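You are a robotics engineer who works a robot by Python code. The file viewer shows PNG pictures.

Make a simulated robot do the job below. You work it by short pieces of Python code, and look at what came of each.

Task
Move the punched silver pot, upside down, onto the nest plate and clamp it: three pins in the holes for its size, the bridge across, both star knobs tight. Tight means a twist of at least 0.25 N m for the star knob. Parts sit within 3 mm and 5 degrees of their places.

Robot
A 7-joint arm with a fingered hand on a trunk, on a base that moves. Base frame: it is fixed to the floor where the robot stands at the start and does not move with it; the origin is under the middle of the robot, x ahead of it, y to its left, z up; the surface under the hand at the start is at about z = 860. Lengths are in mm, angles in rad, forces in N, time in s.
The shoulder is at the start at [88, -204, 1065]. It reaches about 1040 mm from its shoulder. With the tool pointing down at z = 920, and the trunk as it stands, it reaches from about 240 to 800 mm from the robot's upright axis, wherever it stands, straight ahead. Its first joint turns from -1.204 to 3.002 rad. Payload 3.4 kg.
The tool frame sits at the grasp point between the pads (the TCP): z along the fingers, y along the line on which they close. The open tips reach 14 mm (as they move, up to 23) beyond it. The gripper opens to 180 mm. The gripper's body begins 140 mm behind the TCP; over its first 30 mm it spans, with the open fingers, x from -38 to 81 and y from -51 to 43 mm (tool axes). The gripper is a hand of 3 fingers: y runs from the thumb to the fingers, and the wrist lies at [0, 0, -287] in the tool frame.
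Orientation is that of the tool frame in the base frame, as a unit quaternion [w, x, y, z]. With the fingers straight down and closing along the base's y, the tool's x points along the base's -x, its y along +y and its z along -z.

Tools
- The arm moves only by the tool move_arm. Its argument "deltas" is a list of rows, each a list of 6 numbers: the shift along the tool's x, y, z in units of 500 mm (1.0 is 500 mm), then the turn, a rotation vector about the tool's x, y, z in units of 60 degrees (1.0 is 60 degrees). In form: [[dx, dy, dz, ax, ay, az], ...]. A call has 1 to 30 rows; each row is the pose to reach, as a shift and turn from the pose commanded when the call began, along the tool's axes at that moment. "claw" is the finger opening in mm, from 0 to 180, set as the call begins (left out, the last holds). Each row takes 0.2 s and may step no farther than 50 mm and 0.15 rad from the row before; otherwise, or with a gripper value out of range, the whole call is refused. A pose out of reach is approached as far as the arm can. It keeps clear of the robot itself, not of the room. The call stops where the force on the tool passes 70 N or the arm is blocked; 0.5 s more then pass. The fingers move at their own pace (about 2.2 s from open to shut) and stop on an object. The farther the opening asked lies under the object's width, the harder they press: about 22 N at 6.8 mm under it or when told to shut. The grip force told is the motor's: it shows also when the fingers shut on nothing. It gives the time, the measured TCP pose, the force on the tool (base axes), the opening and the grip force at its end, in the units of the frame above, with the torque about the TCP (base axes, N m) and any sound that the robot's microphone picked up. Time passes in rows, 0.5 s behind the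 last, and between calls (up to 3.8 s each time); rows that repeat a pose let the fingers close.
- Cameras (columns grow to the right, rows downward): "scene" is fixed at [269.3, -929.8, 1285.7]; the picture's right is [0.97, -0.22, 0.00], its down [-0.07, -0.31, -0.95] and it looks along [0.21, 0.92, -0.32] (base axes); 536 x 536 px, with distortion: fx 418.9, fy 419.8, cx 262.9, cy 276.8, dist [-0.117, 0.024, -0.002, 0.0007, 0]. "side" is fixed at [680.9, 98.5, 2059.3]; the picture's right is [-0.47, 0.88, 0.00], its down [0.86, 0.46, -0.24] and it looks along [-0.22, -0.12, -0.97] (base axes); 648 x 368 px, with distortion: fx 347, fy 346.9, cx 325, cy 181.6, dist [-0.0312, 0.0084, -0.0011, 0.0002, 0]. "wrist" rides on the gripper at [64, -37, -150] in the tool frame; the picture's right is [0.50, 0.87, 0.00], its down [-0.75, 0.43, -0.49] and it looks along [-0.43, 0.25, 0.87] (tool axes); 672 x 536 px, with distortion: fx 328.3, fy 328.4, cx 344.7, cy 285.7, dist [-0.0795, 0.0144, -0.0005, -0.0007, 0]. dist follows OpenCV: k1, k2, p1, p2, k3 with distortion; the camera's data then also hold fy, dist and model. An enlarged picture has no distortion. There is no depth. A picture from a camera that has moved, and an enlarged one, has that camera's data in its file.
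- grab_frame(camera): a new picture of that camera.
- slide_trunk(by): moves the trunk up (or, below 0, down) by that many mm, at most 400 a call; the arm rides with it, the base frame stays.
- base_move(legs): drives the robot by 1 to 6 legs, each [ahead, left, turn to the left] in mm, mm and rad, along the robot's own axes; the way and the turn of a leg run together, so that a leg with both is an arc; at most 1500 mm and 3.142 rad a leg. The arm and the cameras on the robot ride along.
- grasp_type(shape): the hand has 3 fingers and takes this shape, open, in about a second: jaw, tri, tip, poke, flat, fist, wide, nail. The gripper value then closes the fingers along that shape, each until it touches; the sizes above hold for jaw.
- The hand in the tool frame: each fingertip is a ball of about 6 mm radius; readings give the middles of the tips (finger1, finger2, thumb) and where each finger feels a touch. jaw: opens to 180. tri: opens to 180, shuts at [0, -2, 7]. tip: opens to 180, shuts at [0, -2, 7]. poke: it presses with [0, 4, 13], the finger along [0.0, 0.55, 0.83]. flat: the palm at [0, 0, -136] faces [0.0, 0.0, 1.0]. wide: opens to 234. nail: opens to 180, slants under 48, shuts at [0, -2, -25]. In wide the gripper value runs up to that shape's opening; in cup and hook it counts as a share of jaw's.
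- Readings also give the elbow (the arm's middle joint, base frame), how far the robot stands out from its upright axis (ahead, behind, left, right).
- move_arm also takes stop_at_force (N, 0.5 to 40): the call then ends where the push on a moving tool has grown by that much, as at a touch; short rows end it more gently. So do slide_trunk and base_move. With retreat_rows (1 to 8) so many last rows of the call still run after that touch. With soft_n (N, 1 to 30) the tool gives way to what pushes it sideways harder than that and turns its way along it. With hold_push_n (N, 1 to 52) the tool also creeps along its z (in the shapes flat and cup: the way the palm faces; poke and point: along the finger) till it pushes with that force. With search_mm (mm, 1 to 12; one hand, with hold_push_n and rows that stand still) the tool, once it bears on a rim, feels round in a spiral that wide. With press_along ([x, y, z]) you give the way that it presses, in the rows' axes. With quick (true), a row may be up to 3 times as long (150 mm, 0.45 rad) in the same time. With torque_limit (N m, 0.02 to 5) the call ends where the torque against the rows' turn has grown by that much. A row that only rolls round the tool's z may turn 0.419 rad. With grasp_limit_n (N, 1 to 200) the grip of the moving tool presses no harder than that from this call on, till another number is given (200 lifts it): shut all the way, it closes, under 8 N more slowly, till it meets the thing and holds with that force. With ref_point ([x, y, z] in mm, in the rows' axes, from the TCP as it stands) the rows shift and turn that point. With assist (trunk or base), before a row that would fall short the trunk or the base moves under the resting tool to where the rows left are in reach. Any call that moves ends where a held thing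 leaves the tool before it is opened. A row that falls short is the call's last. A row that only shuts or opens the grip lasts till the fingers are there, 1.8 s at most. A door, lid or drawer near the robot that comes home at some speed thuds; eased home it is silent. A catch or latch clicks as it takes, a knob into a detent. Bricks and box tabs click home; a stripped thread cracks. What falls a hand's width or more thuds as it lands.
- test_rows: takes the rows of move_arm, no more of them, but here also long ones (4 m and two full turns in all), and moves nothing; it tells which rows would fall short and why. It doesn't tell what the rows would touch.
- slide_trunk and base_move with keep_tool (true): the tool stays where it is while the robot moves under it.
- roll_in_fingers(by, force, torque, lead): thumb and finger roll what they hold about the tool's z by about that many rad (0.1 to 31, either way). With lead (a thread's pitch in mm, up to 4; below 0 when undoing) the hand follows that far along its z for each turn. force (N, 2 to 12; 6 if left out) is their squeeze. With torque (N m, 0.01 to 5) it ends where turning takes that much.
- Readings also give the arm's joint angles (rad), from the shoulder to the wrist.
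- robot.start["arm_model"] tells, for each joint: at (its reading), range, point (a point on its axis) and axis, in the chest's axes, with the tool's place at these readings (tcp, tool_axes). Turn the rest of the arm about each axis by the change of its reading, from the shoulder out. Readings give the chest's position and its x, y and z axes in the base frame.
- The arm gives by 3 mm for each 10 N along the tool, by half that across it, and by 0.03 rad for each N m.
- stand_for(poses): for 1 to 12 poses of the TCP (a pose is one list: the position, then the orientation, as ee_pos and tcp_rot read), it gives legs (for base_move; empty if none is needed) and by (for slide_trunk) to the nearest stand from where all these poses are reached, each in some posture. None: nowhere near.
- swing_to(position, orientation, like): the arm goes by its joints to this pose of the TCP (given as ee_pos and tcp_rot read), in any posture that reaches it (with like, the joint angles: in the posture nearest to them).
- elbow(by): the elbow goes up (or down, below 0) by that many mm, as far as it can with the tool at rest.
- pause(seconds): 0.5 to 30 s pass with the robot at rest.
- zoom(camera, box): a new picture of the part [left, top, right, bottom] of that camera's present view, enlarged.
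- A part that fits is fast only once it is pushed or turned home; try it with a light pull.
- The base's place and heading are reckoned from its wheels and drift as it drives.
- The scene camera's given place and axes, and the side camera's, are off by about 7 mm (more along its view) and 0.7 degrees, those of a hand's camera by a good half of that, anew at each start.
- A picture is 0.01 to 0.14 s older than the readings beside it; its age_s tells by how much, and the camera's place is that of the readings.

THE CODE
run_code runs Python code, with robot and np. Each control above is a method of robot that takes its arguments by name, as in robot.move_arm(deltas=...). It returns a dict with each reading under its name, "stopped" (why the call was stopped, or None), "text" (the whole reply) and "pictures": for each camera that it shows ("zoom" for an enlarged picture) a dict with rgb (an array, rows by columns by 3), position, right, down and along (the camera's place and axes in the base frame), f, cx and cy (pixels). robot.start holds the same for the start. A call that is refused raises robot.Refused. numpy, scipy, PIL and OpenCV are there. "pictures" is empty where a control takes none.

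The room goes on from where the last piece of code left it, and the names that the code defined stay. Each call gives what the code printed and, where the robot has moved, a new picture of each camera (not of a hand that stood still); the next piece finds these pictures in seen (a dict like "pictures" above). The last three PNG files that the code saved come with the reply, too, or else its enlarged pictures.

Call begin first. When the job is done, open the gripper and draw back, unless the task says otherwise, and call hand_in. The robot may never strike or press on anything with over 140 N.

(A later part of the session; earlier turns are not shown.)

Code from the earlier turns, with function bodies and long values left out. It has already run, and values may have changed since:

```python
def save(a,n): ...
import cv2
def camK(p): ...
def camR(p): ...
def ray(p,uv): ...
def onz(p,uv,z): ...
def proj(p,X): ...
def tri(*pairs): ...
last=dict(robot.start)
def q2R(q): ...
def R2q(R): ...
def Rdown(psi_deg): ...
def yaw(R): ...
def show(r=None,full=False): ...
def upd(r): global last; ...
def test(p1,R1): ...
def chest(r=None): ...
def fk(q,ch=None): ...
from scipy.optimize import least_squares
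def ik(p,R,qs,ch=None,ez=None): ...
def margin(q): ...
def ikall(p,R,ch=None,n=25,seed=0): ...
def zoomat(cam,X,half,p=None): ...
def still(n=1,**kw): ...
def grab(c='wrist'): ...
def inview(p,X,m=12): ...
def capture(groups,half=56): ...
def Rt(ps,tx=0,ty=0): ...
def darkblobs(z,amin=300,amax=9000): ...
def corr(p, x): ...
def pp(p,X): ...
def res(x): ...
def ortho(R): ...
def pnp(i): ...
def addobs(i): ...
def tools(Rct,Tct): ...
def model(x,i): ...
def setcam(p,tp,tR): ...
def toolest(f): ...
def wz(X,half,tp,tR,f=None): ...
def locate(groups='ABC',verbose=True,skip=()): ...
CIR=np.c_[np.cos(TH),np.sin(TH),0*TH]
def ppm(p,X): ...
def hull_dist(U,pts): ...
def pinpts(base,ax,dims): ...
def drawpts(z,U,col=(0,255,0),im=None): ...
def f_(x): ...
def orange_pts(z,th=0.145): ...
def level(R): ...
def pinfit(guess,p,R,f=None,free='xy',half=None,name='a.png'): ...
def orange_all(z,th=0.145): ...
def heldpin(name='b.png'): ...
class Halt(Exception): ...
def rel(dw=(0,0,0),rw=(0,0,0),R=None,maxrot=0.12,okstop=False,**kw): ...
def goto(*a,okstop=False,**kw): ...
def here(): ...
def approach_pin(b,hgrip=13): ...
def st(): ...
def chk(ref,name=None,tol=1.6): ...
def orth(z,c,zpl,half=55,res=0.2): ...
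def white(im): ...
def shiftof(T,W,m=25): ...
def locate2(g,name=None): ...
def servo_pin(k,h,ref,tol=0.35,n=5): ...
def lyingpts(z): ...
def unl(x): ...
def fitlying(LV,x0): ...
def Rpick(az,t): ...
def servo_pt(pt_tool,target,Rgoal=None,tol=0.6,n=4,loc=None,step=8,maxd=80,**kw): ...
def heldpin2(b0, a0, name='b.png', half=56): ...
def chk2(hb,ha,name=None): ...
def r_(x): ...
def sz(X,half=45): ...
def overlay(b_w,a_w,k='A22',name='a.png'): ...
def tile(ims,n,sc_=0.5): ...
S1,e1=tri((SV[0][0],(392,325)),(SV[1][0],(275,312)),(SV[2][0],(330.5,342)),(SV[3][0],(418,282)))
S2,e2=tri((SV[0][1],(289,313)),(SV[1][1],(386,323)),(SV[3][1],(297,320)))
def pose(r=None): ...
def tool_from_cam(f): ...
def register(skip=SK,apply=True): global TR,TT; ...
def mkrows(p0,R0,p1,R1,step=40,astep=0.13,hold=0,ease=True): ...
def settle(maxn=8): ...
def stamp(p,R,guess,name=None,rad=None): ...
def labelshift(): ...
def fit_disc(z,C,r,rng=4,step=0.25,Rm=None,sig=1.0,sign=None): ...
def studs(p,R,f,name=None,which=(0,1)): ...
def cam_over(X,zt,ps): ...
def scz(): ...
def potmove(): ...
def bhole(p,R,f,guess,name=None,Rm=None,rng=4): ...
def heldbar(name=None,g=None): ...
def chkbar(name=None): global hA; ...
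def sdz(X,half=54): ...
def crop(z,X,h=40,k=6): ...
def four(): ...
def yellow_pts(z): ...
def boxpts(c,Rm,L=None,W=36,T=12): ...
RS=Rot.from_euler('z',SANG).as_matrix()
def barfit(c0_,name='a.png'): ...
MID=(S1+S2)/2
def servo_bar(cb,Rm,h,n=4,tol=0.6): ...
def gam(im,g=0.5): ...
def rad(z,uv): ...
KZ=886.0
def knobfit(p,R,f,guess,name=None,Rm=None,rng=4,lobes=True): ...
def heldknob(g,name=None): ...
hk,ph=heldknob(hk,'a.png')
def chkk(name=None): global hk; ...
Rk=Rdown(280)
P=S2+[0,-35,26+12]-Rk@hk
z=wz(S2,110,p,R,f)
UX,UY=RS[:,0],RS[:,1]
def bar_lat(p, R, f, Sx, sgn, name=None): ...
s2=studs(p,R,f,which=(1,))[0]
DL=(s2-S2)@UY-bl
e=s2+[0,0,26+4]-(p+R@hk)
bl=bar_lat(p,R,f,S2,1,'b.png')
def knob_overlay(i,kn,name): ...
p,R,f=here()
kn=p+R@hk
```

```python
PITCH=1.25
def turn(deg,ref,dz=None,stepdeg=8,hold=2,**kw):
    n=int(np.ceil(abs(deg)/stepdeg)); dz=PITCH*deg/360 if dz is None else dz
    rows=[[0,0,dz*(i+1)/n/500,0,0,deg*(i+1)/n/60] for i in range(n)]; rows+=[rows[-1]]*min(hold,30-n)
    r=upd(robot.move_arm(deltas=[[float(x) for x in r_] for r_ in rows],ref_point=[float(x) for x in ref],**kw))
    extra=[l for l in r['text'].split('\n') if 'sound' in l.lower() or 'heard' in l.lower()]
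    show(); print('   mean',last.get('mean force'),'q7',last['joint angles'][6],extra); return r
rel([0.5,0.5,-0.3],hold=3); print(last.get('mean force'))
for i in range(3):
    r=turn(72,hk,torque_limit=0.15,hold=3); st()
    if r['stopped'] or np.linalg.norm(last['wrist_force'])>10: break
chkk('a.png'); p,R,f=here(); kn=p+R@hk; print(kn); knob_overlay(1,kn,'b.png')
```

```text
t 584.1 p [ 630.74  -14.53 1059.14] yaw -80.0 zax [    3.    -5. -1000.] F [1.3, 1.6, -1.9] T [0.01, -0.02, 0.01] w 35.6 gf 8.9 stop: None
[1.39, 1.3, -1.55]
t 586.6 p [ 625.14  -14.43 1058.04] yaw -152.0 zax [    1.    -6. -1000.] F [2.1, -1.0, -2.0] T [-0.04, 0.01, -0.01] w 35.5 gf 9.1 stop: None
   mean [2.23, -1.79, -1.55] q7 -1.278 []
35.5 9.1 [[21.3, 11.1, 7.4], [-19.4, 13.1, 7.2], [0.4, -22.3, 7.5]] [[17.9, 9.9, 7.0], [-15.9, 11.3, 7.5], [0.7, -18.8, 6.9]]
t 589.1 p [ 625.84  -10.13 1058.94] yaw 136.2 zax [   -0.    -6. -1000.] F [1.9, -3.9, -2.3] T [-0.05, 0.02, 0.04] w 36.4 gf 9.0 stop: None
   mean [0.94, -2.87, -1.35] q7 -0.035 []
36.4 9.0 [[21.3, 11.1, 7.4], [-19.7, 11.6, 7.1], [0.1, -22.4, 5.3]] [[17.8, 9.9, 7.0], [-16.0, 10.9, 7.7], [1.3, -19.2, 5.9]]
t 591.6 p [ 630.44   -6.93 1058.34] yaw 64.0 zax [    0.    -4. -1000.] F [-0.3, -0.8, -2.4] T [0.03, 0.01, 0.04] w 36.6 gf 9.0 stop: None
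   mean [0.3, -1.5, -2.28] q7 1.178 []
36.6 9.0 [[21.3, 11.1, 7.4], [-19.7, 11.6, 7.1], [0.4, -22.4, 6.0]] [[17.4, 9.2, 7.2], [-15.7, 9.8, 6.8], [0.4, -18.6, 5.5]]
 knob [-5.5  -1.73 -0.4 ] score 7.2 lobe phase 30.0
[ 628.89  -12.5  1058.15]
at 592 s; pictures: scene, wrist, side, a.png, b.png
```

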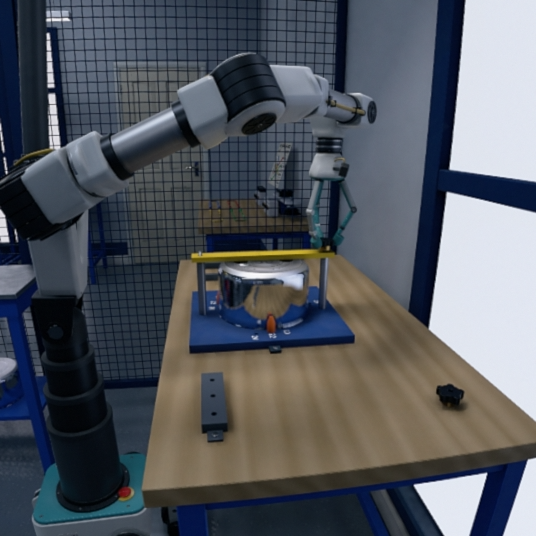

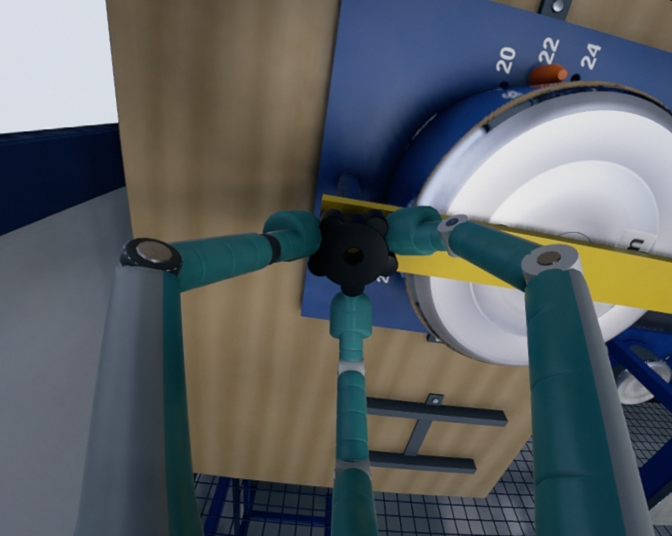

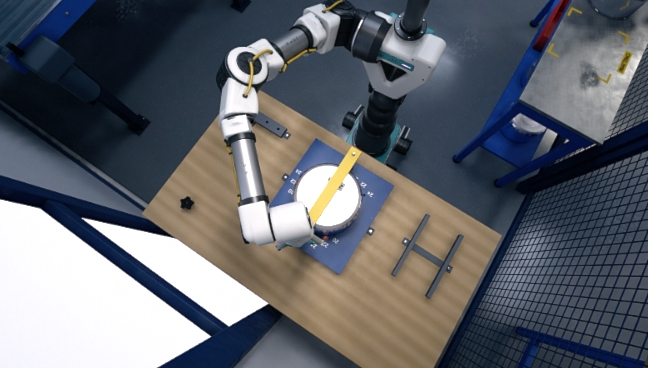

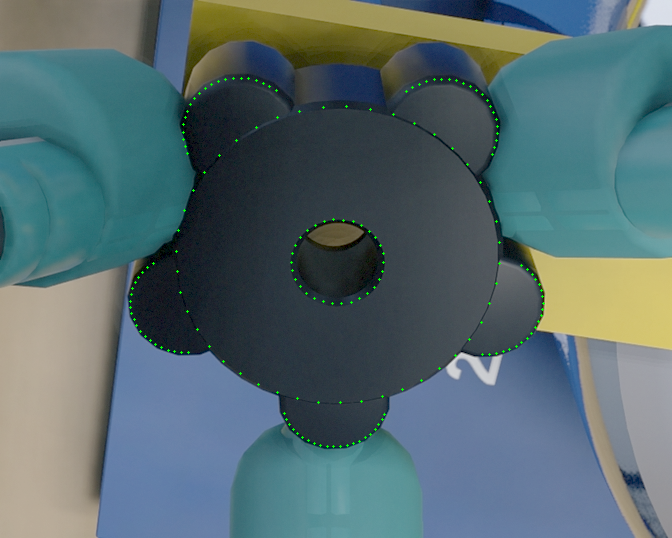

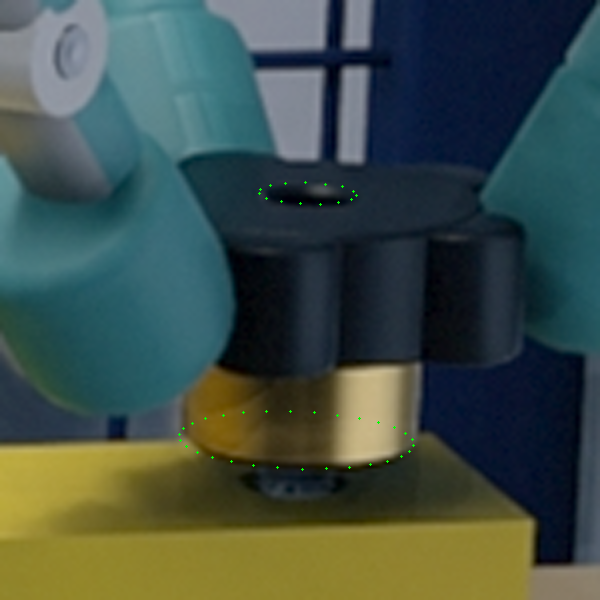

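```python
ref=np.array([4.8,-1.9,0])
r=turn(72,ref,torque_limit=0.15,hold=3)
rel([0,0,1.2],hold=4); print('pull',last.get('mean force')); rel([0,0,-1.7],hold=3); print(last.get('mean force'))
def regrip(i,deg=-288,force=9,name=None):
    global hk,ref
    Sx=(S1,S2)[i]
    still(2,claw=68)
    turn(deg/2,ref,dz=0,hold=0); turn(deg/2,ref,dz=0,hold=3)
    p,R,f=here(); kc,ph=knobfit(p,R,f,p+R@np.array([4.8,-1.9,0.3]),name)
    dps=((ph-30-yaw(R)+36)%72)-36; e=kc-(p+R@np.array([4.4,-1.9,0.3])); print('  dpsi %.1f'%dps,'e',e)
    if np.linalg.norm(e[:2])>5 or abs(dps)>15: raise Halt('knob not where expected')
    if np.linalg.norm(e[:2])>0.7 or abs(dps)>3 or np.linalg.norm(level(R))>0.012:
        rel([e[0]*0.8,e[1]*0.8,0],level(R)*0.7+[0,0,np.radians(dps)],R,hold=2,maxrot=0.3,verbose=False)
    still(1,claw=48); still(4,claw=0,grasp_limit_n=force); show(); st()
regrip(1,name='a.png'); p,R,f=here(); knob_overlay(1,p+R@hk,'b.png')
```

```text
t 594.3 p [ 634.04  -11.34 1058.04] yaw -7.9 zax [   -2.    -2. -1000.] F [-1.8, -0.2, -2.7] T [0.0, 0.04, 0.05] w 35.2 gf 9.2 stop: None
   mean [-1.57, -0.86, -2.36] q7 2.374 []
t 595.3 p [ 634.14  -11.44 1058.34] yaw -7.8 zax [   -0.    -2. -1000.] F [-2.4, -0.2, -4.0] T [-0.02, 0.04, 0.02] w 34.7 gf 9.1 stop: None
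pull [-2.6, -0.55, -4.06]
t 596.2 p [ 634.14  -11.34 1057.94] yaw -7.8 zax [   -0.    -2. -1000.] F [-2.3, -1.7, -0.8] T [0.0, -0.02, 0.02] w 34.7 gf 8.9 stop: None
[-2.26, -1.08, -2.33]
t 601.9 p [ 625.34   -8.73 1057.64] yaw 136.1 zax [    3.     1. -1000.] F [-0.5, 0.2, -0.5] T [0.0, -0.02, 0.02] w 67.7 gf 0.1 stop: None
   mean None q7 -0.035 []
t 606.4 p [ 631.84  -15.44 1058.94] yaw -79.9 zax [   -3.    -0. -1000.] F [-0.4, -0.1, -0.4] T [0.0, 0.03, 0.0] w 67.7 gf 0.1 stop: None
   mean [-0.08, -0.1, -0.04] q7 -2.55 []
 knob [ 628.63  -10.05 1058.28] score 6.3 lobe phase 23.0
  dpsi 0.9 e [-0.6   1.02 -0.  ]
t 609.9 p [ 629.94  -15.93 1057.34] yaw -79.0 zax [    6.    -2. -1000.] F [0.2, -0.8, 1.1] T [-0.03, -0.01, -0.08] w 34.5 gf 9.2 stop: None
34.5 9.2 [[20.8, 11.6, 7.0], [-20.6, 12.2, 6.6], [0.4, -23.1, 6.8]] [[16.6, 9.8, 7.8], [-17.2, 9.4, 6.3], [-0.9, -19.0, 7.0]]
at 610 s; pictures: scene, wrist, side, a.png, b.png
```

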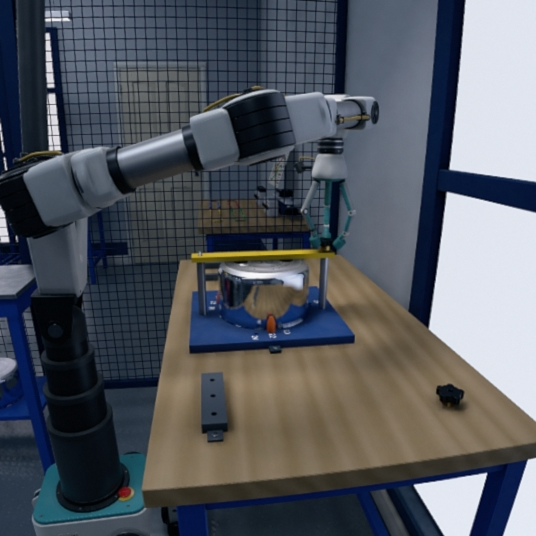

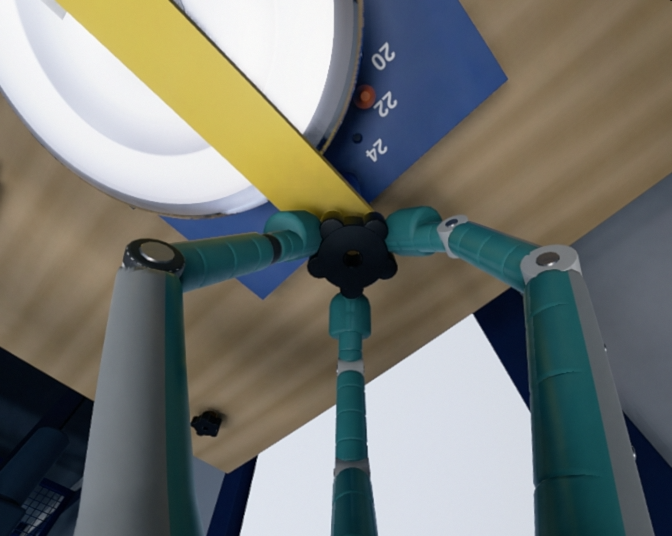

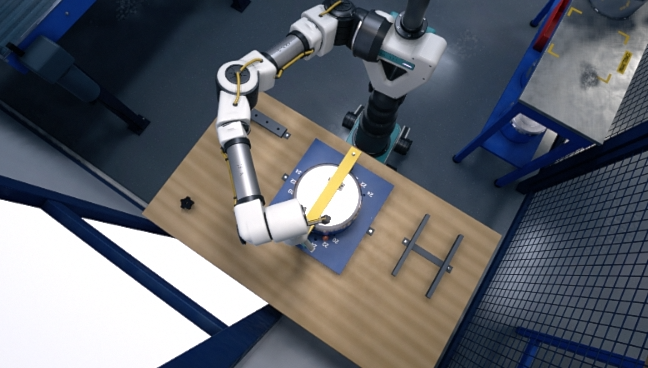

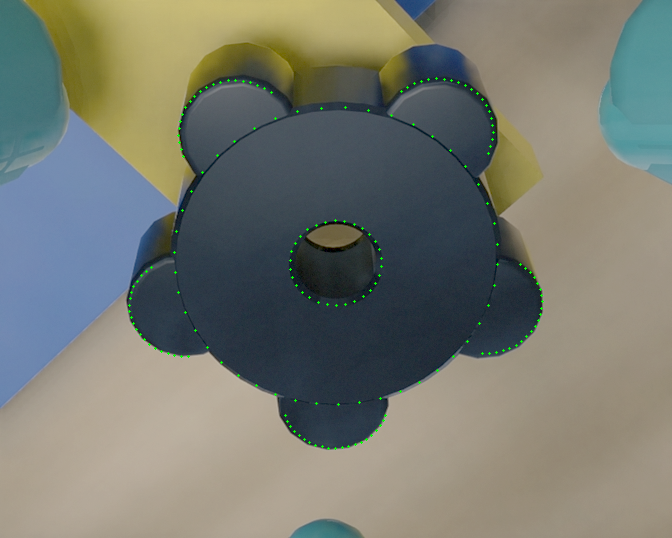

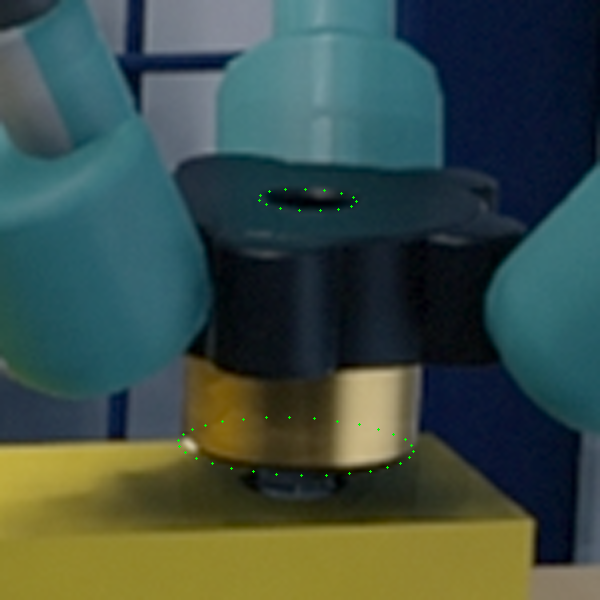

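```python
def stroke(total=288,part=144,lim=0.2,stepdeg=8):
    done=0
    while done<total:
        d=min(part,total-done); r=turn(d,ref,torque_limit=lim,hold=3,stepdeg=stepdeg); done+=d
        if r['stopped'] or last['torque'][2]>0.17: return False
        if np.linalg.norm(last['wrist_force'])>12: raise Halt('force')
    return True
for k in range(3):
    if not stroke(): break
    regrip(1)
p,R,f=here(); knob_overlay(1,p+R@hk,'b.png')
```

```text
t 614.2 p [ 625.24   -8.23 1057.24] yaw 136.6 zax [    2.    -5. -1000.] F [3.6, -2.0, 1.0] T [-0.03, -0.05, 0.06] w 34.7 gf 8.9 stop: None
   mean [3.57, -2.15, 0.01] q7 -0.037 []
t 618.5 p [ 635.34   -8.04 1055.64] yaw -7.0 zax [    4.    -6. -1000.] F [-1.4, -1.2, 0.8] T [-0.03, -0.04, 0.06] w 35.3 gf 8.8 stop: None
   mean [-0.92, -1.85, -0.18] q7 2.393 []
t 624.2 p [ 623.64   -8.73 1056.84] yaw 137.0 zax [    4.    -1. -1000.] F [0.2, -0.5, -0.6] T [-0.01, 0.01, -0.05] w 67.3 gf 0.0 stop: None
   mean None q7 -0.045 []
t 629.0 p [ 632.24  -14.44 1057.24] yaw -79.2 zax [    0.    -3. -1000.] F [1.2, -0.4, -0.4] T [0.02, 0.01, 0.03] w 67.3 gf 0.2 stop: None
   mean [0.14, 0.05, 0.12] q7 -2.555 []
 knob [ 629.41  -10.44 1056.92] score 5.8 lobe phase 27.0
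  dpsi 4.3 e [ 0.11 -0.04 -0.  ]
t 632.2 p [ 632.64  -14.64 1056.94] yaw -74.6 zax [    2.    -1. -1000.] F [-1.5, -1.1, -0.1] T [-0.01, -0.01, 0.03] w 35.1 gf 5.8 stop: None
35.1 5.8 [[19.8, 12.2, 7.0], [-20.6, 12.6, 7.1], [-0.8, -22.7, 7.4]] [[16.2, 9.7, 6.7], [-16.9, 8.6, 7.4], [0.3, -19.0, 7.1]]
t 636.6 p [ 623.44   -9.03 1056.54] yaw 141.4 zax [    8.    -3. -1000.] F [-0.2, -2.4, 0.6] T [-0.04, 0.01, 0.02] w 34.5 gf 9.1 stop: None
   mean [0.76, -1.84, 0.18] q7 -0.113 []
t 641.1 p [ 633.44   -9.24 1055.84] yaw -2.8 zax [    0.     2. -1000.] F [1.7, -0.4, 0.9] T [-0.01, -0.05, 0.05] w 34.0 gf 8.6 stop: None
   mean [0.98, -0.61, 0.31] q7 2.316 []
t 646.8 p [ 623.34   -8.93 1054.84] yaw 141.3 zax [    0.     0. -1000.] F [-0.4, -0.2, 0.0] T [0.01, -0.01, -0.01] w 67.4 gf 0.0 stop: None
   mean None q7 -0.112 []
t 651.2 p [ 632.34  -14.24 1055.44] yaw -74.8 zax [    2.    -1. -1000.] F [0.3, -0.3, 0.1] T [-0.01, 0.03, 0.01] w 67.4 gf 0.0 stop: None
   mean [-0.07, 0.19, -0.07] q7 -2.63 []
 knob [ 629.9   -10.55 1055.59] score 6.2 lobe phase 27.5
  dpsi 0.2 e [ 0.47  0.14 -0.  ]
t 654.2 p [ 632.04  -14.04 1055.24] yaw -74.8 zax [    2.    -1. -1000.] F [-1.3, -0.1, 0.2] T [0.02, -0.02, -0.04] w 35.9 gf 8.8 stop: None
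35.9 8.8 [[20.6, 11.8, 6.7], [-19.8, 11.6, 6.6], [-0.2, -23.3, 7.4]] [[16.4, 9.4, 6.2], [-16.5, 9.8, 7.3], [0.8, -19.2, 7.1]]
t 658.5 p [ 623.84  -10.63 1055.24] yaw 141.0 zax [    2.    -1. -1000.] F [1.4, -0.4, -0.3] T [0.02, -0.01, 0.06] w 35.9 gf 9.3 stop: None
   mean [2.61, -0.53, 0.65] q7 -0.099 []
t 662.8 p [ 633.94   -9.84 1054.04] yaw -2.9 zax [    4.    -4. -1000.] F [-2.4, -1.4, -0.4] T [-0.02, 0.03, 0.02] w 36.7 gf 9.2 stop: None
   mean [-2.6, -0.87, 0.15] q7 2.342 []
t 668.5 p [ 623.84   -9.83 1055.24] yaw 141.1 zax [    3.     1. -1000.] F [0.0, -1.0, -0.7] T [0.0, -0.01, 0.0] w 66.9 gf 0.0 stop: None
   mean None q7 -0.103 []
t 672.8 p [ 631.24  -15.14 1054.34] yaw -74.8 zax [    5.     4. -1000.] F [0.0, -0.4, -0.2] T [-0.01, 0.03, 0.04] w 66.9 gf 0.1 stop: None
   mean [0.02, 0.07, -0.05] q7 -2.627 []
 knob [ 628.56   -9.94 1054.3 ] score 6.2 lobe phase 29.5
  dpsi 2.2 e [0.37 0.46 0.  ]
t 675.2 p [ 630.94  -15.24 1053.94] yaw -74.8 zax [    5.     4. -1000.] F [-0.5, -0.4, -1.2] T [0.0, 0.0, -0.01] w 33.1 gf 6.5 stop: None
33.1 6.5 [[21.2, 13.3, 7.0], [-20.3, 11.8, 6.7], [0.8, -21.9, 7.3]] [[18.4, 10.0, 6.7], [-17.1, 9.6, 6.8], [0.6, -19.1, 7.0]]
at 675 s; pictures: scene, wrist, side, b.png
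```

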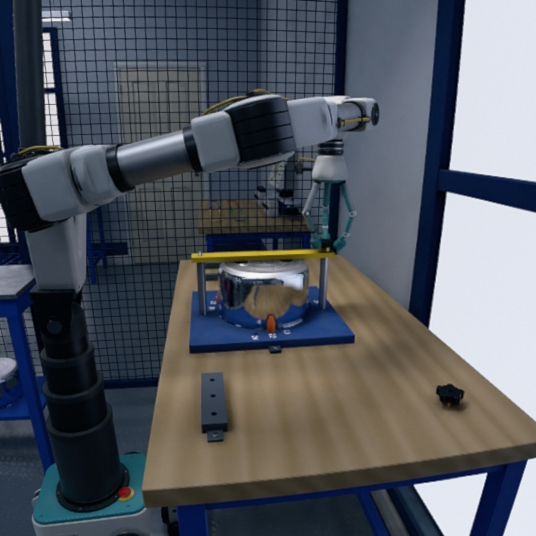

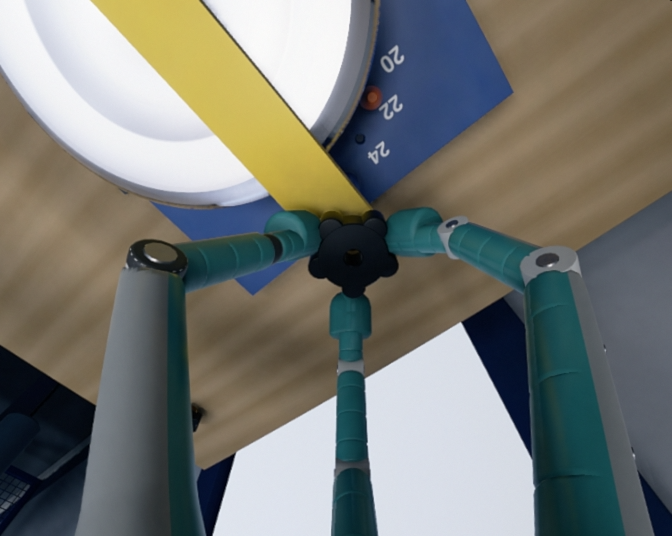

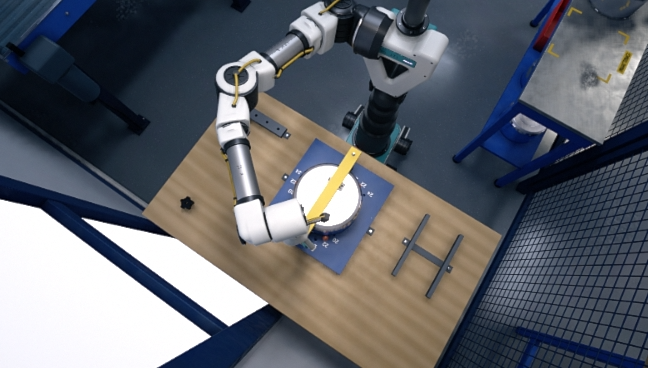

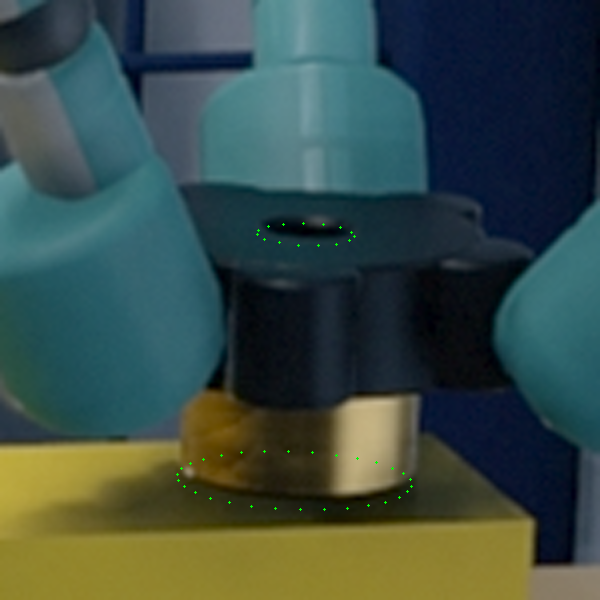

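```python
still(2,claw=68); rel([0,0,45],step=12)
goto((660,-220,1080),Rdown(200),step=18,astep=0.11)
goto((706,-425,960),Rdown(140),step=18,astep=0.11,claw=90); settle(); print(last['joint angles'])
p,R,f=here(); kc,ph=knobfit(p,R,f,[707,-431,KZ],'a.png',rng=7)
```

```text
t 678.7 p [ 630.84  -13.63 1098.74] yaw -74.8 zax [    5.     4. -1000.] F [-0.8, -0.1, 0.3] T [-0.01, -0.02, 0.01] w 67.1 gf 0.1 stop: None
t 683.5 p [ 661.01 -220.75 1081.34] yaw -159.9 zax [    0.     0. -1000.] F [0.8, 0.1, 0.2] T [0.05, 0.01, 0.0] w 67.1 gf 0.0 stop: None
t 688.2 p [ 704.47 -426.18  960.64] yaw 140.0 zax [   -2.     1. -1000.] F [-0.1, -0.7, 0.1] T [0.0, 0.01, 0.03] w 90.1 gf 0.1 stop: None
[1.82, 0.719, -1.869, 0.656, -1.353, 1.569, -0.956]
 knob [ 707.22 -428.87  886.  ] score 11.2 lobe phase 57.5
at 689 s; pictures: scene, wrist, side, a.png
```

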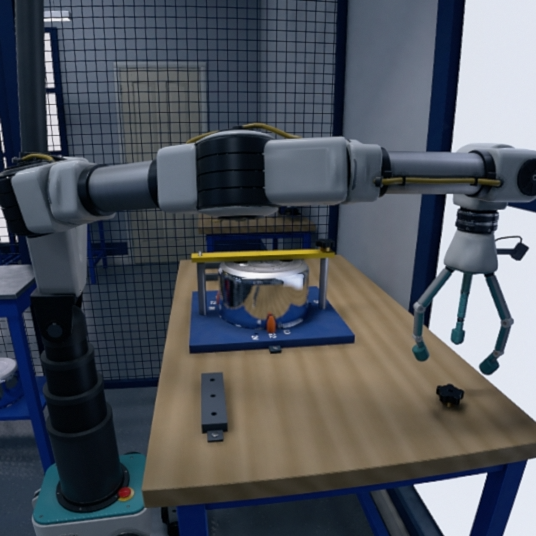

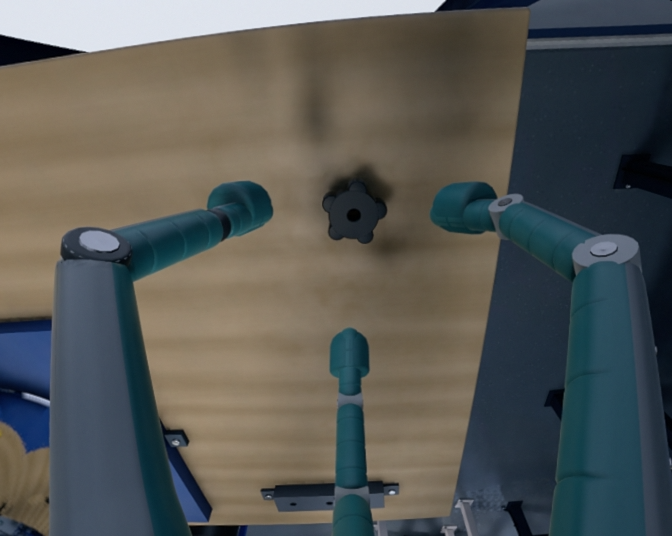

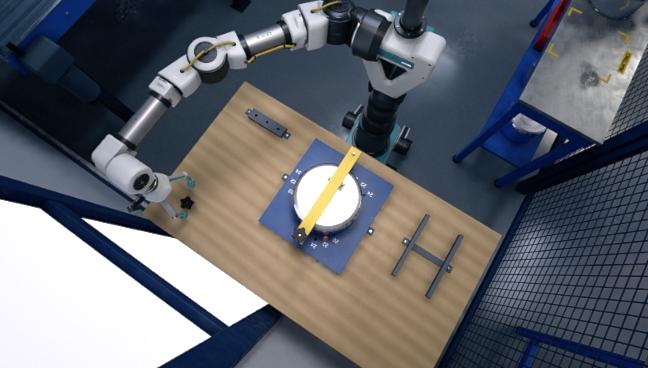

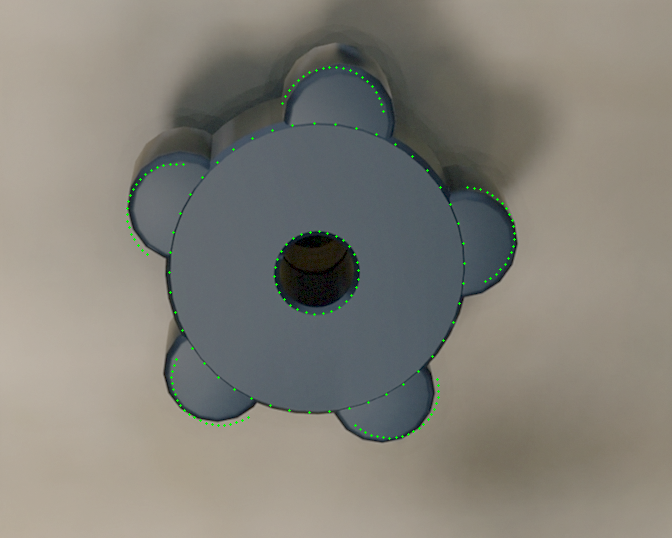

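```python
KOFF=np.array([3.9,-2.0,0]); ps=168.5; Rk=Rdown(ps); P=kc-Rk@KOFF
goto((P[0],P[1],912),Rk,step=10,astep=0.1,claw=66); settle()
for zt_ in (886.0,885.8):
    p,R,f=here(); kc,ph=knobfit(p,R,f,kc,'b.png'); P=kc-Rk@KOFF
    rel([P[0]-p[0],P[1]-p[1],zt_-p[2]],level(R),R,step=5,hold=3,stop_at_force=3)
p,R,f=here(); kc,ph=knobfit(p,R,f,kc,'b.png'); hk=R.T@(kc-p); print(hk,((ph-30-yaw(R)+36)%72)-36)
assert np.linalg.norm(hk-KOFF)<2 and abs(((ph-30-yaw(R)+36)%72)-36)<6
still(2,claw=50); still(7,claw=0,grasp_limit_n=7); show(); st(); chkk()
rel([0,0,6],step=1.5,hold=3); still(3,claw=0,grasp_limit_n=9); st(); chkk('a.png')
save(sz(kc)['rgb'],'c.png')
```

```text
t 691.4 p [ 702.77 -431.38  912.24] yaw 168.4 zax [    4.    -4. -1000.] F [1.2, 0.7, -0.4] T [-0.03, 0.01, 0.03] w 65.3 gf 0.0 stop: None
 knob [ 708.23 -428.36  886.  ] score 9.8 lobe phase 57.5
t 694.3 p [ 702.87 -429.48  887.74] yaw 168.3 zax [   -4.    -2. -1000.] F [-0.5, 0.0, 0.0] T [0.01, 0.02, -0.01] w 65.3 gf 0.0 stop: None
 knob [ 707.82 -428.19  886.  ] score 9.3 lobe phase 55.5
t 695.4 p [ 702.77 -430.68  886.24] yaw 168.3 zax [   -4.    -2. -1000.] F [0.2, 0.3, -0.4] T [0.0, -0.03, -0.02] w 65.3 gf 0.1 stop: None
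 knob [ 708.89 -427.99  886.  ] score 9.6 lobe phase 57.0
[ 4.14 -3.02 -0.38] 2.74346825638645
t 699.1 p [ 703.97 -431.48  884.64] yaw 168.3 zax [   -4.    -2. -1000.] F [-0.2, -0.3, 0.1] T [0.0, -0.01, -0.04] w 37.4 gf 5.3 stop: None
37.4 5.3 [[19.9, 10.8, 7.7], [-20.7, 12.3, 6.9], [0.4, -24.9, 6.7]] [[16.0, 8.9, 6.4], [-17.0, 8.9, 6.3], [-0.3, -21.2, 6.3]]
 knob [-3.43 -3.22  0.38] score 9.5 lobe phase 28.5
t 700.8 p [ 703.77 -430.48  891.44] yaw 168.3 zax [   -4.    -2. -1000.] F [0.1, -0.9, -0.7] T [0.0, -0.02, -0.02] w 37.0 gf 5.5 stop: None
37.1 9.3 [[19.1, 11.1, 6.4], [-20.1, 11.7, 7.3], [-0.4, -24.1, 6.0]] [[15.9, 9.2, 6.8], [-17.0, 8.6, 7.4], [0.1, -20.7, 6.5]]
 knob [-3.57 -3.16  0.38] score 9.3 lobe phase 31.5
at 702 s; pictures: scene, wrist, side, b.png, a.png, c.png
```

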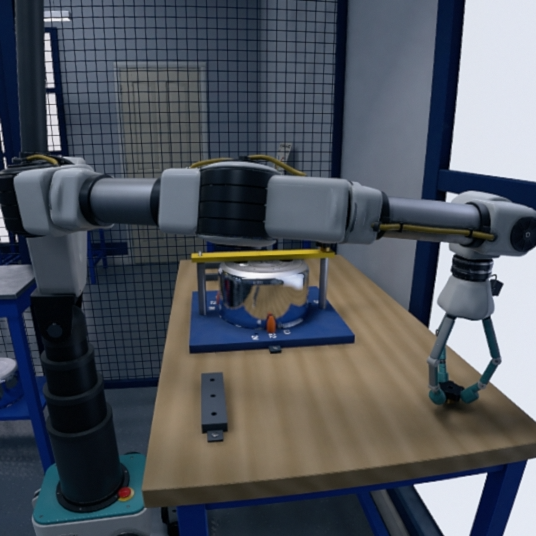

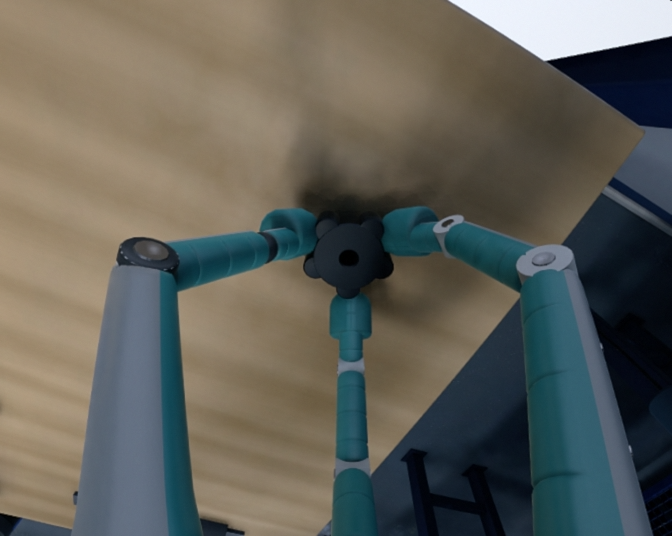

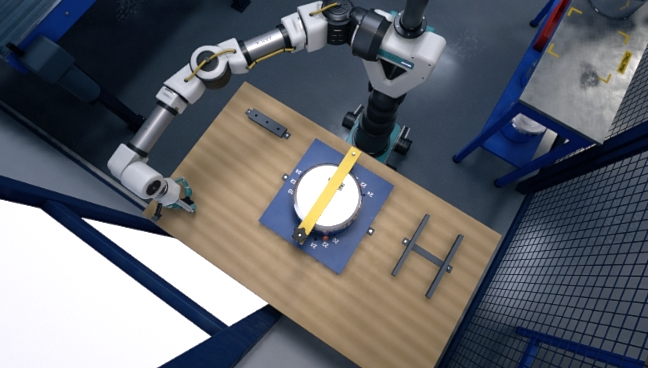

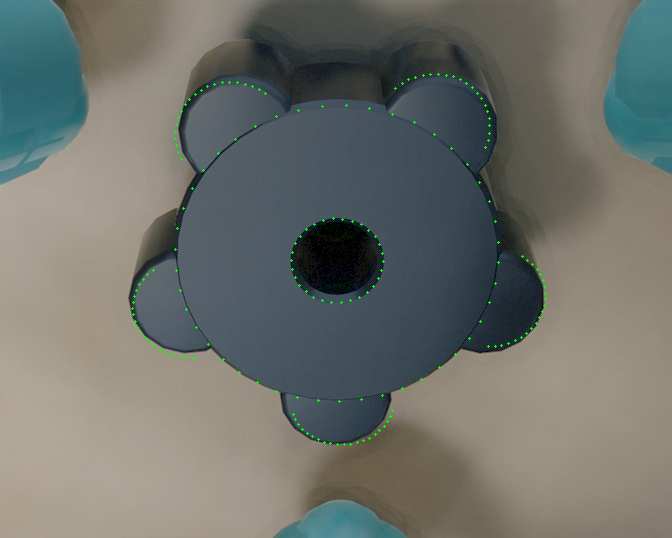

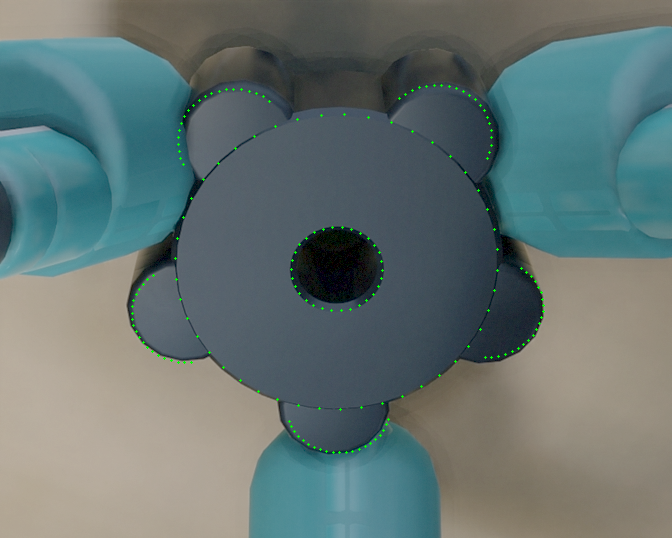

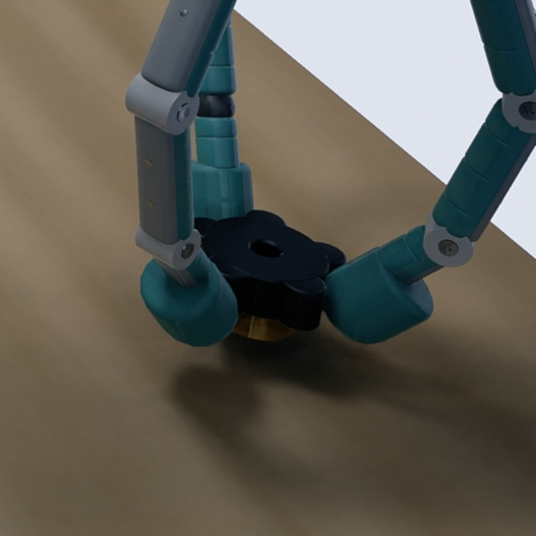

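```python
import inspect
goto([700,-425,950],Rdown(168.3),step=10,astep=0.1,hold=1); show(); chkk()
goto([560,-320,1030],Rdown(180),step=15,astep=0.1,hold=1); show(); chkk()
goto([420,-170,1100],Rdown(230),step=15,astep=0.1,hold=2); show(); chkk('k.png'); print(last['joint angles'])
```

```text
t 704.8 p [ 699.77 -426.28  948.24] yaw 168.1 zax [    4.    -2. -1000.] F [0.3, 0.9, -1.3] T [0.03, 0.03, 0.03] w 36.8 gf 8.7 stop: None
t 704.8 p [ 699.77 -426.28  948.24] yaw 168.1 zax [    4.    -2. -1000.] F [0.3, 0.9, -1.3] T [0.03, 0.03, 0.03] w 36.8 gf 8.7 stop: None
 knob [-3.58 -3.39  0.38] score 9.2 lobe phase 26.0
t 709.4 p [ 556.94 -319.09 1032.44] yaw -179.7 zax [   -4.     4. -1000.] F [-0.8, 0.1, 0.0] T [-0.01, 0.05, 0.01] w 36.9 gf 8.8 stop: None
t 709.4 p [ 556.94 -319.09 1032.44] yaw -179.7 zax [   -4.     4. -1000.] F [-0.8, 0.1, 0.0] T [-0.01, 0.05, 0.01] w 36.9 gf 8.8 stop: None
 knob [-3.42 -3.25  0.38] score 9.0 lobe phase 32.0
t 714.5 p [ 422.54 -170.6  1098.44] yaw -130.1 zax [    6.     1. -1000.] F [0.4, 0.1, -0.6] T [-0.01, 0.02, 0.01] w 37.5 gf 9.0 stop: None
t 714.5 p [ 422.54 -170.6  1098.44] yaw -130.1 zax [    6.     1. -1000.] F [0.4, 0.1, -0.6] T [-0.01, 0.02, 0.01] w 37.5 gf 9.0 stop: None
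 knob [-3.76 -3.48  0.38] score 4.6 lobe phase 28.5
[2.124, 0.925, -1.658, 1.929, -1.199, 1.747, -1.419]
at 715 s; pictures: scene, wrist, side, k.png
```

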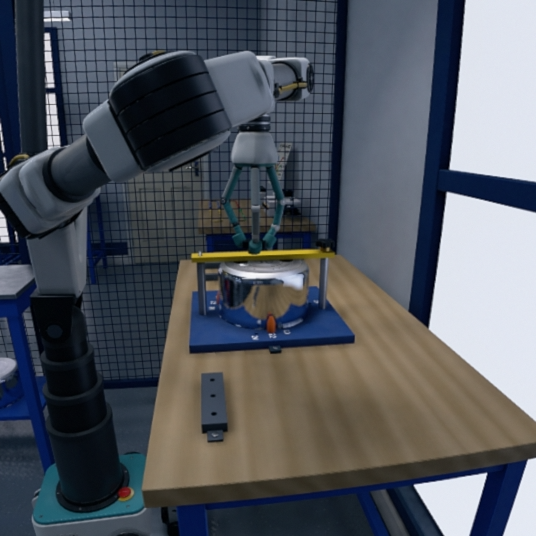

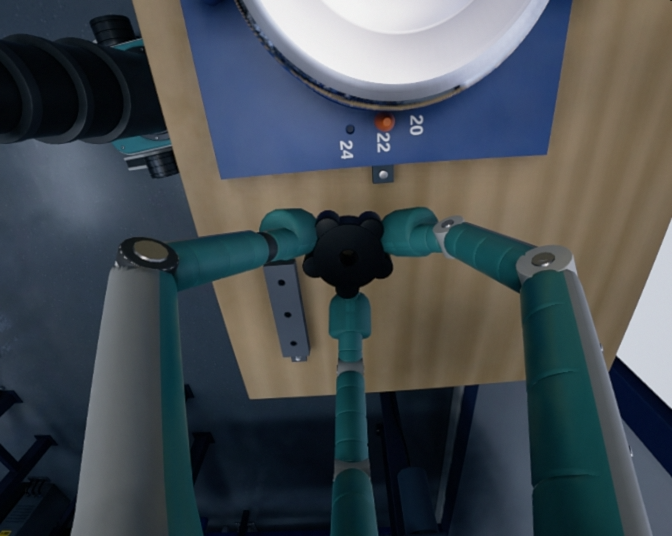

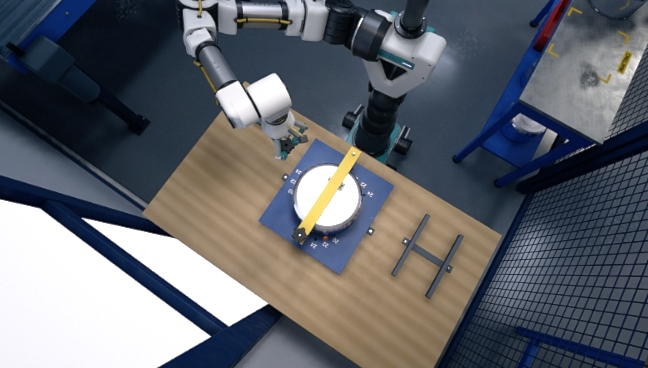

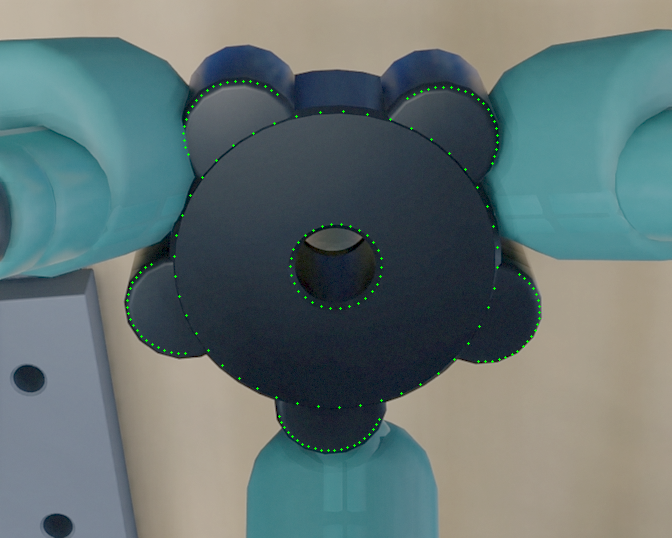

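```python
R_=Rdown(312); cam=R_@np.array([64,-37,0.]); d=cam/np.linalg.norm(cam); print(d, hk)
Pk=S1+[0,0,50]-d*36
P=Pk-R_@hk; print(P)
goto([370,-60,1105],Rdown(280),step=14,astep=0.1,hold=1); chkk(); print(last['joint angles'])
goto(P,R_,step=10,astep=0.1,hold=3); chkk(); print(last['joint angles']); settle()
p,R,f=here(); print(p,yaw(R),R[:,2]); c=studs(p,R,f,'s.png',which=(0,)); bl=bar_lat(p,R,f,S1,-1,'b.png')
```

```text
[-0.95  0.31  0.  ] [ 3.76 -3.48 -0.38]
[ 370.57    3.42 1088.55]
t 717.7 p [ 368.41  -60.47 1105.74] yaw -79.8 zax [   -0.     3. -1000.] F [-0.6, -0.3, -0.5] T [-0.03, 0.05, 0.03] w 37.5 gf 9.0 stop: None
 knob [-4.19 -4.19  0.38] score 3.0 lobe phase 31.5
[2.063, 0.668, -1.529, 2.002, -1.138, 1.705, -1.953]
t 720.6 p [ 371.25    4.63 1089.64] yaw -47.9 zax [   -1.    -2. -1000.] F [-0.4, -0.7, -0.1] T [0.01, -0.03, 0.0] w 37.5 gf 9.5 stop: None
 knob [-4.23 -4.15  0.38] score 3.2 lobe phase 26.5
[2.002, 0.487, -1.497, 1.927, -1.185, 1.686, -2.402]
[ 371.24    4.99 1089.94] -48.07642727587482 [-0. -0. -1.]
 stud 1 [-1.66  1.21  0.  ] score 18.1
 bar lat 0.48 bias -0.66 med 1.06 n 207
at 722 s; pictures: scene, wrist, side, s.png, b.png
```

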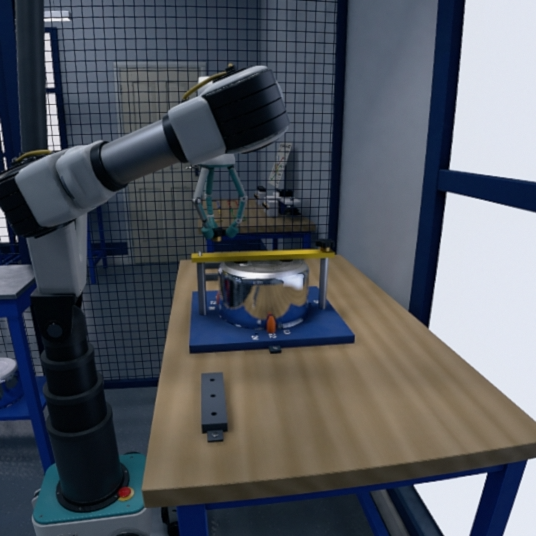

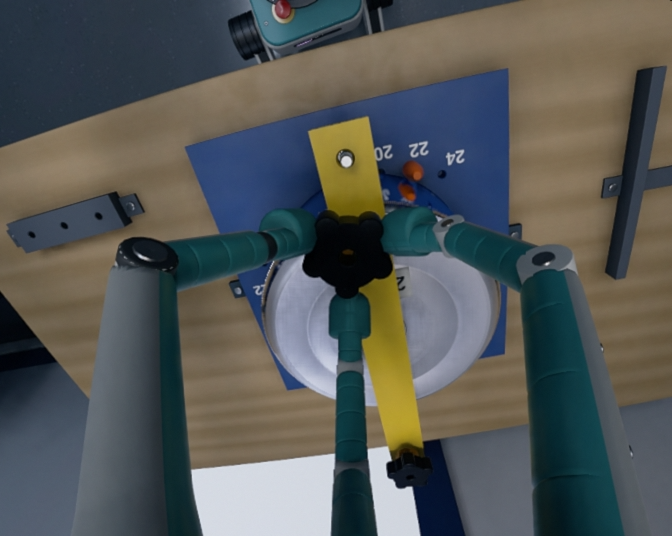

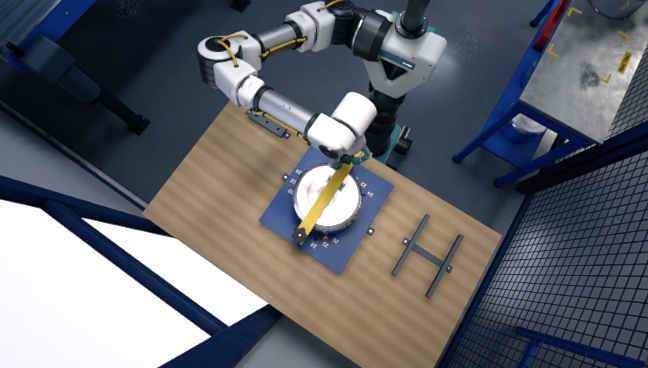

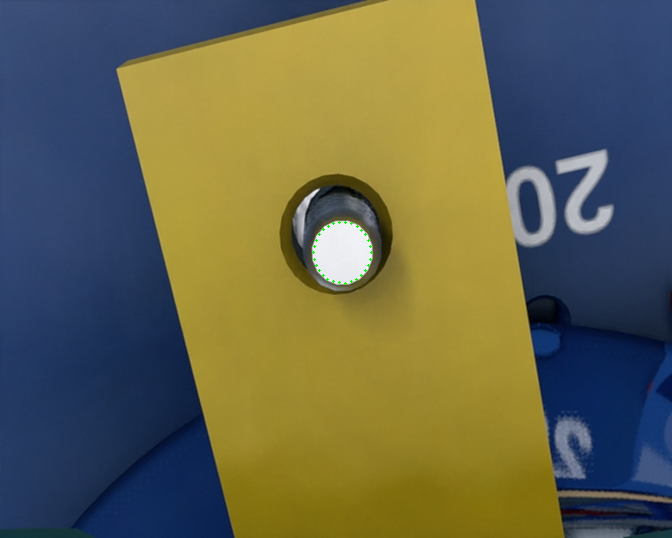

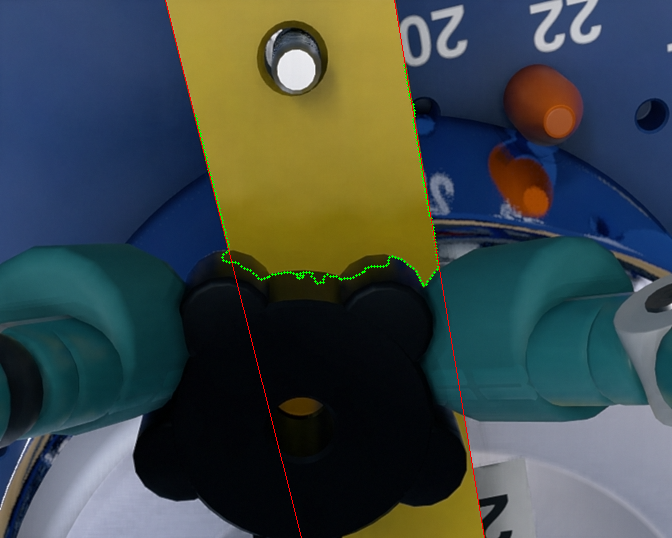

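```python
h,ph=heldknob(hk,'k.png'); print(h,ph)
from PIL import Image
im=np.array(Image.open('k.png').convert('RGB')); save(gam(im,0.45),'k.png')
```

```text
 knob [-4.29 -4.17  0.38] score 3.3 lobe phase 26.5
[ 4.29 -4.17 -0.38] 26.5
at 722 s; pictures: k.png
```

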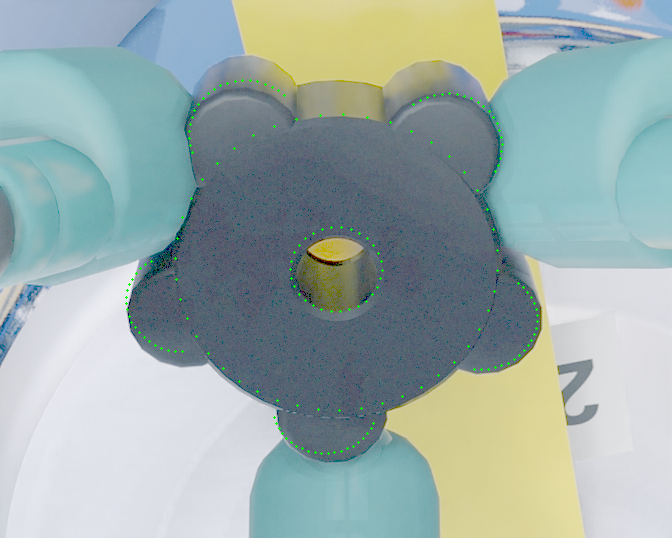

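```python
hk=np.array([3.75,-3.45,-0.1])
p,R,f=here(); c=studs(p,R,f,which=(0,))[0]; cS=c.copy()
kn=p+R@hk; d=(cS+[0,0,31])-kn; print(kn,d, level(R))
rel([d[0],d[1],d[2]+8],level(R),R,step=8,hold=3); settle()
p,R,f=here(); kn=p+R@hk; d=(cS+[0,0,30])-kn; print(kn,d,level(R))
rel(d,level(R),R,step=3,hold=3); settle()
p,R,f=here(); kn=p+R@hk; print(kn-cS,level(R)); bl2=bar_lat(p,R,f,S1,-1,'b.png')
knob_overlay(0,kn-(cS-S1),'o.png')
```

```text
stud 1 [-1.66  1.21  0.  ] score 17.8
[ 366.16    5.48 1090.05] [-36.6   10.73 -20.12] [ 0. -0.  0.]
t 723.7 p [ 334.36   15.96 1076.14] yaw -48.1 zax [   -3.    -1. -1000.] F [0.5, 0.0, -0.2] T [-0.01, 0.02, 0.02] w 37.2 gf 9.5 stop: None
[ 329.58   16.79 1076.79] [-0.02 -0.58 -7.87] [ 0. -0.  0.]
t 726.2 p [ 334.86   12.36 1068.84] yaw -48.1 zax [   -3.    -1. -1000.] F [-0.3, 0.4, -1.0] T [0.01, -0.01, -0.01] w 37.0 gf 9.0 stop: None
[-0.05 -1.74 31.02] [ 0. -0.  0.]
 bar lat 9.85 bias -53.34 med 1.99 n 125
at 727 s; pictures: scene, wrist, side, b.png, o.png
```

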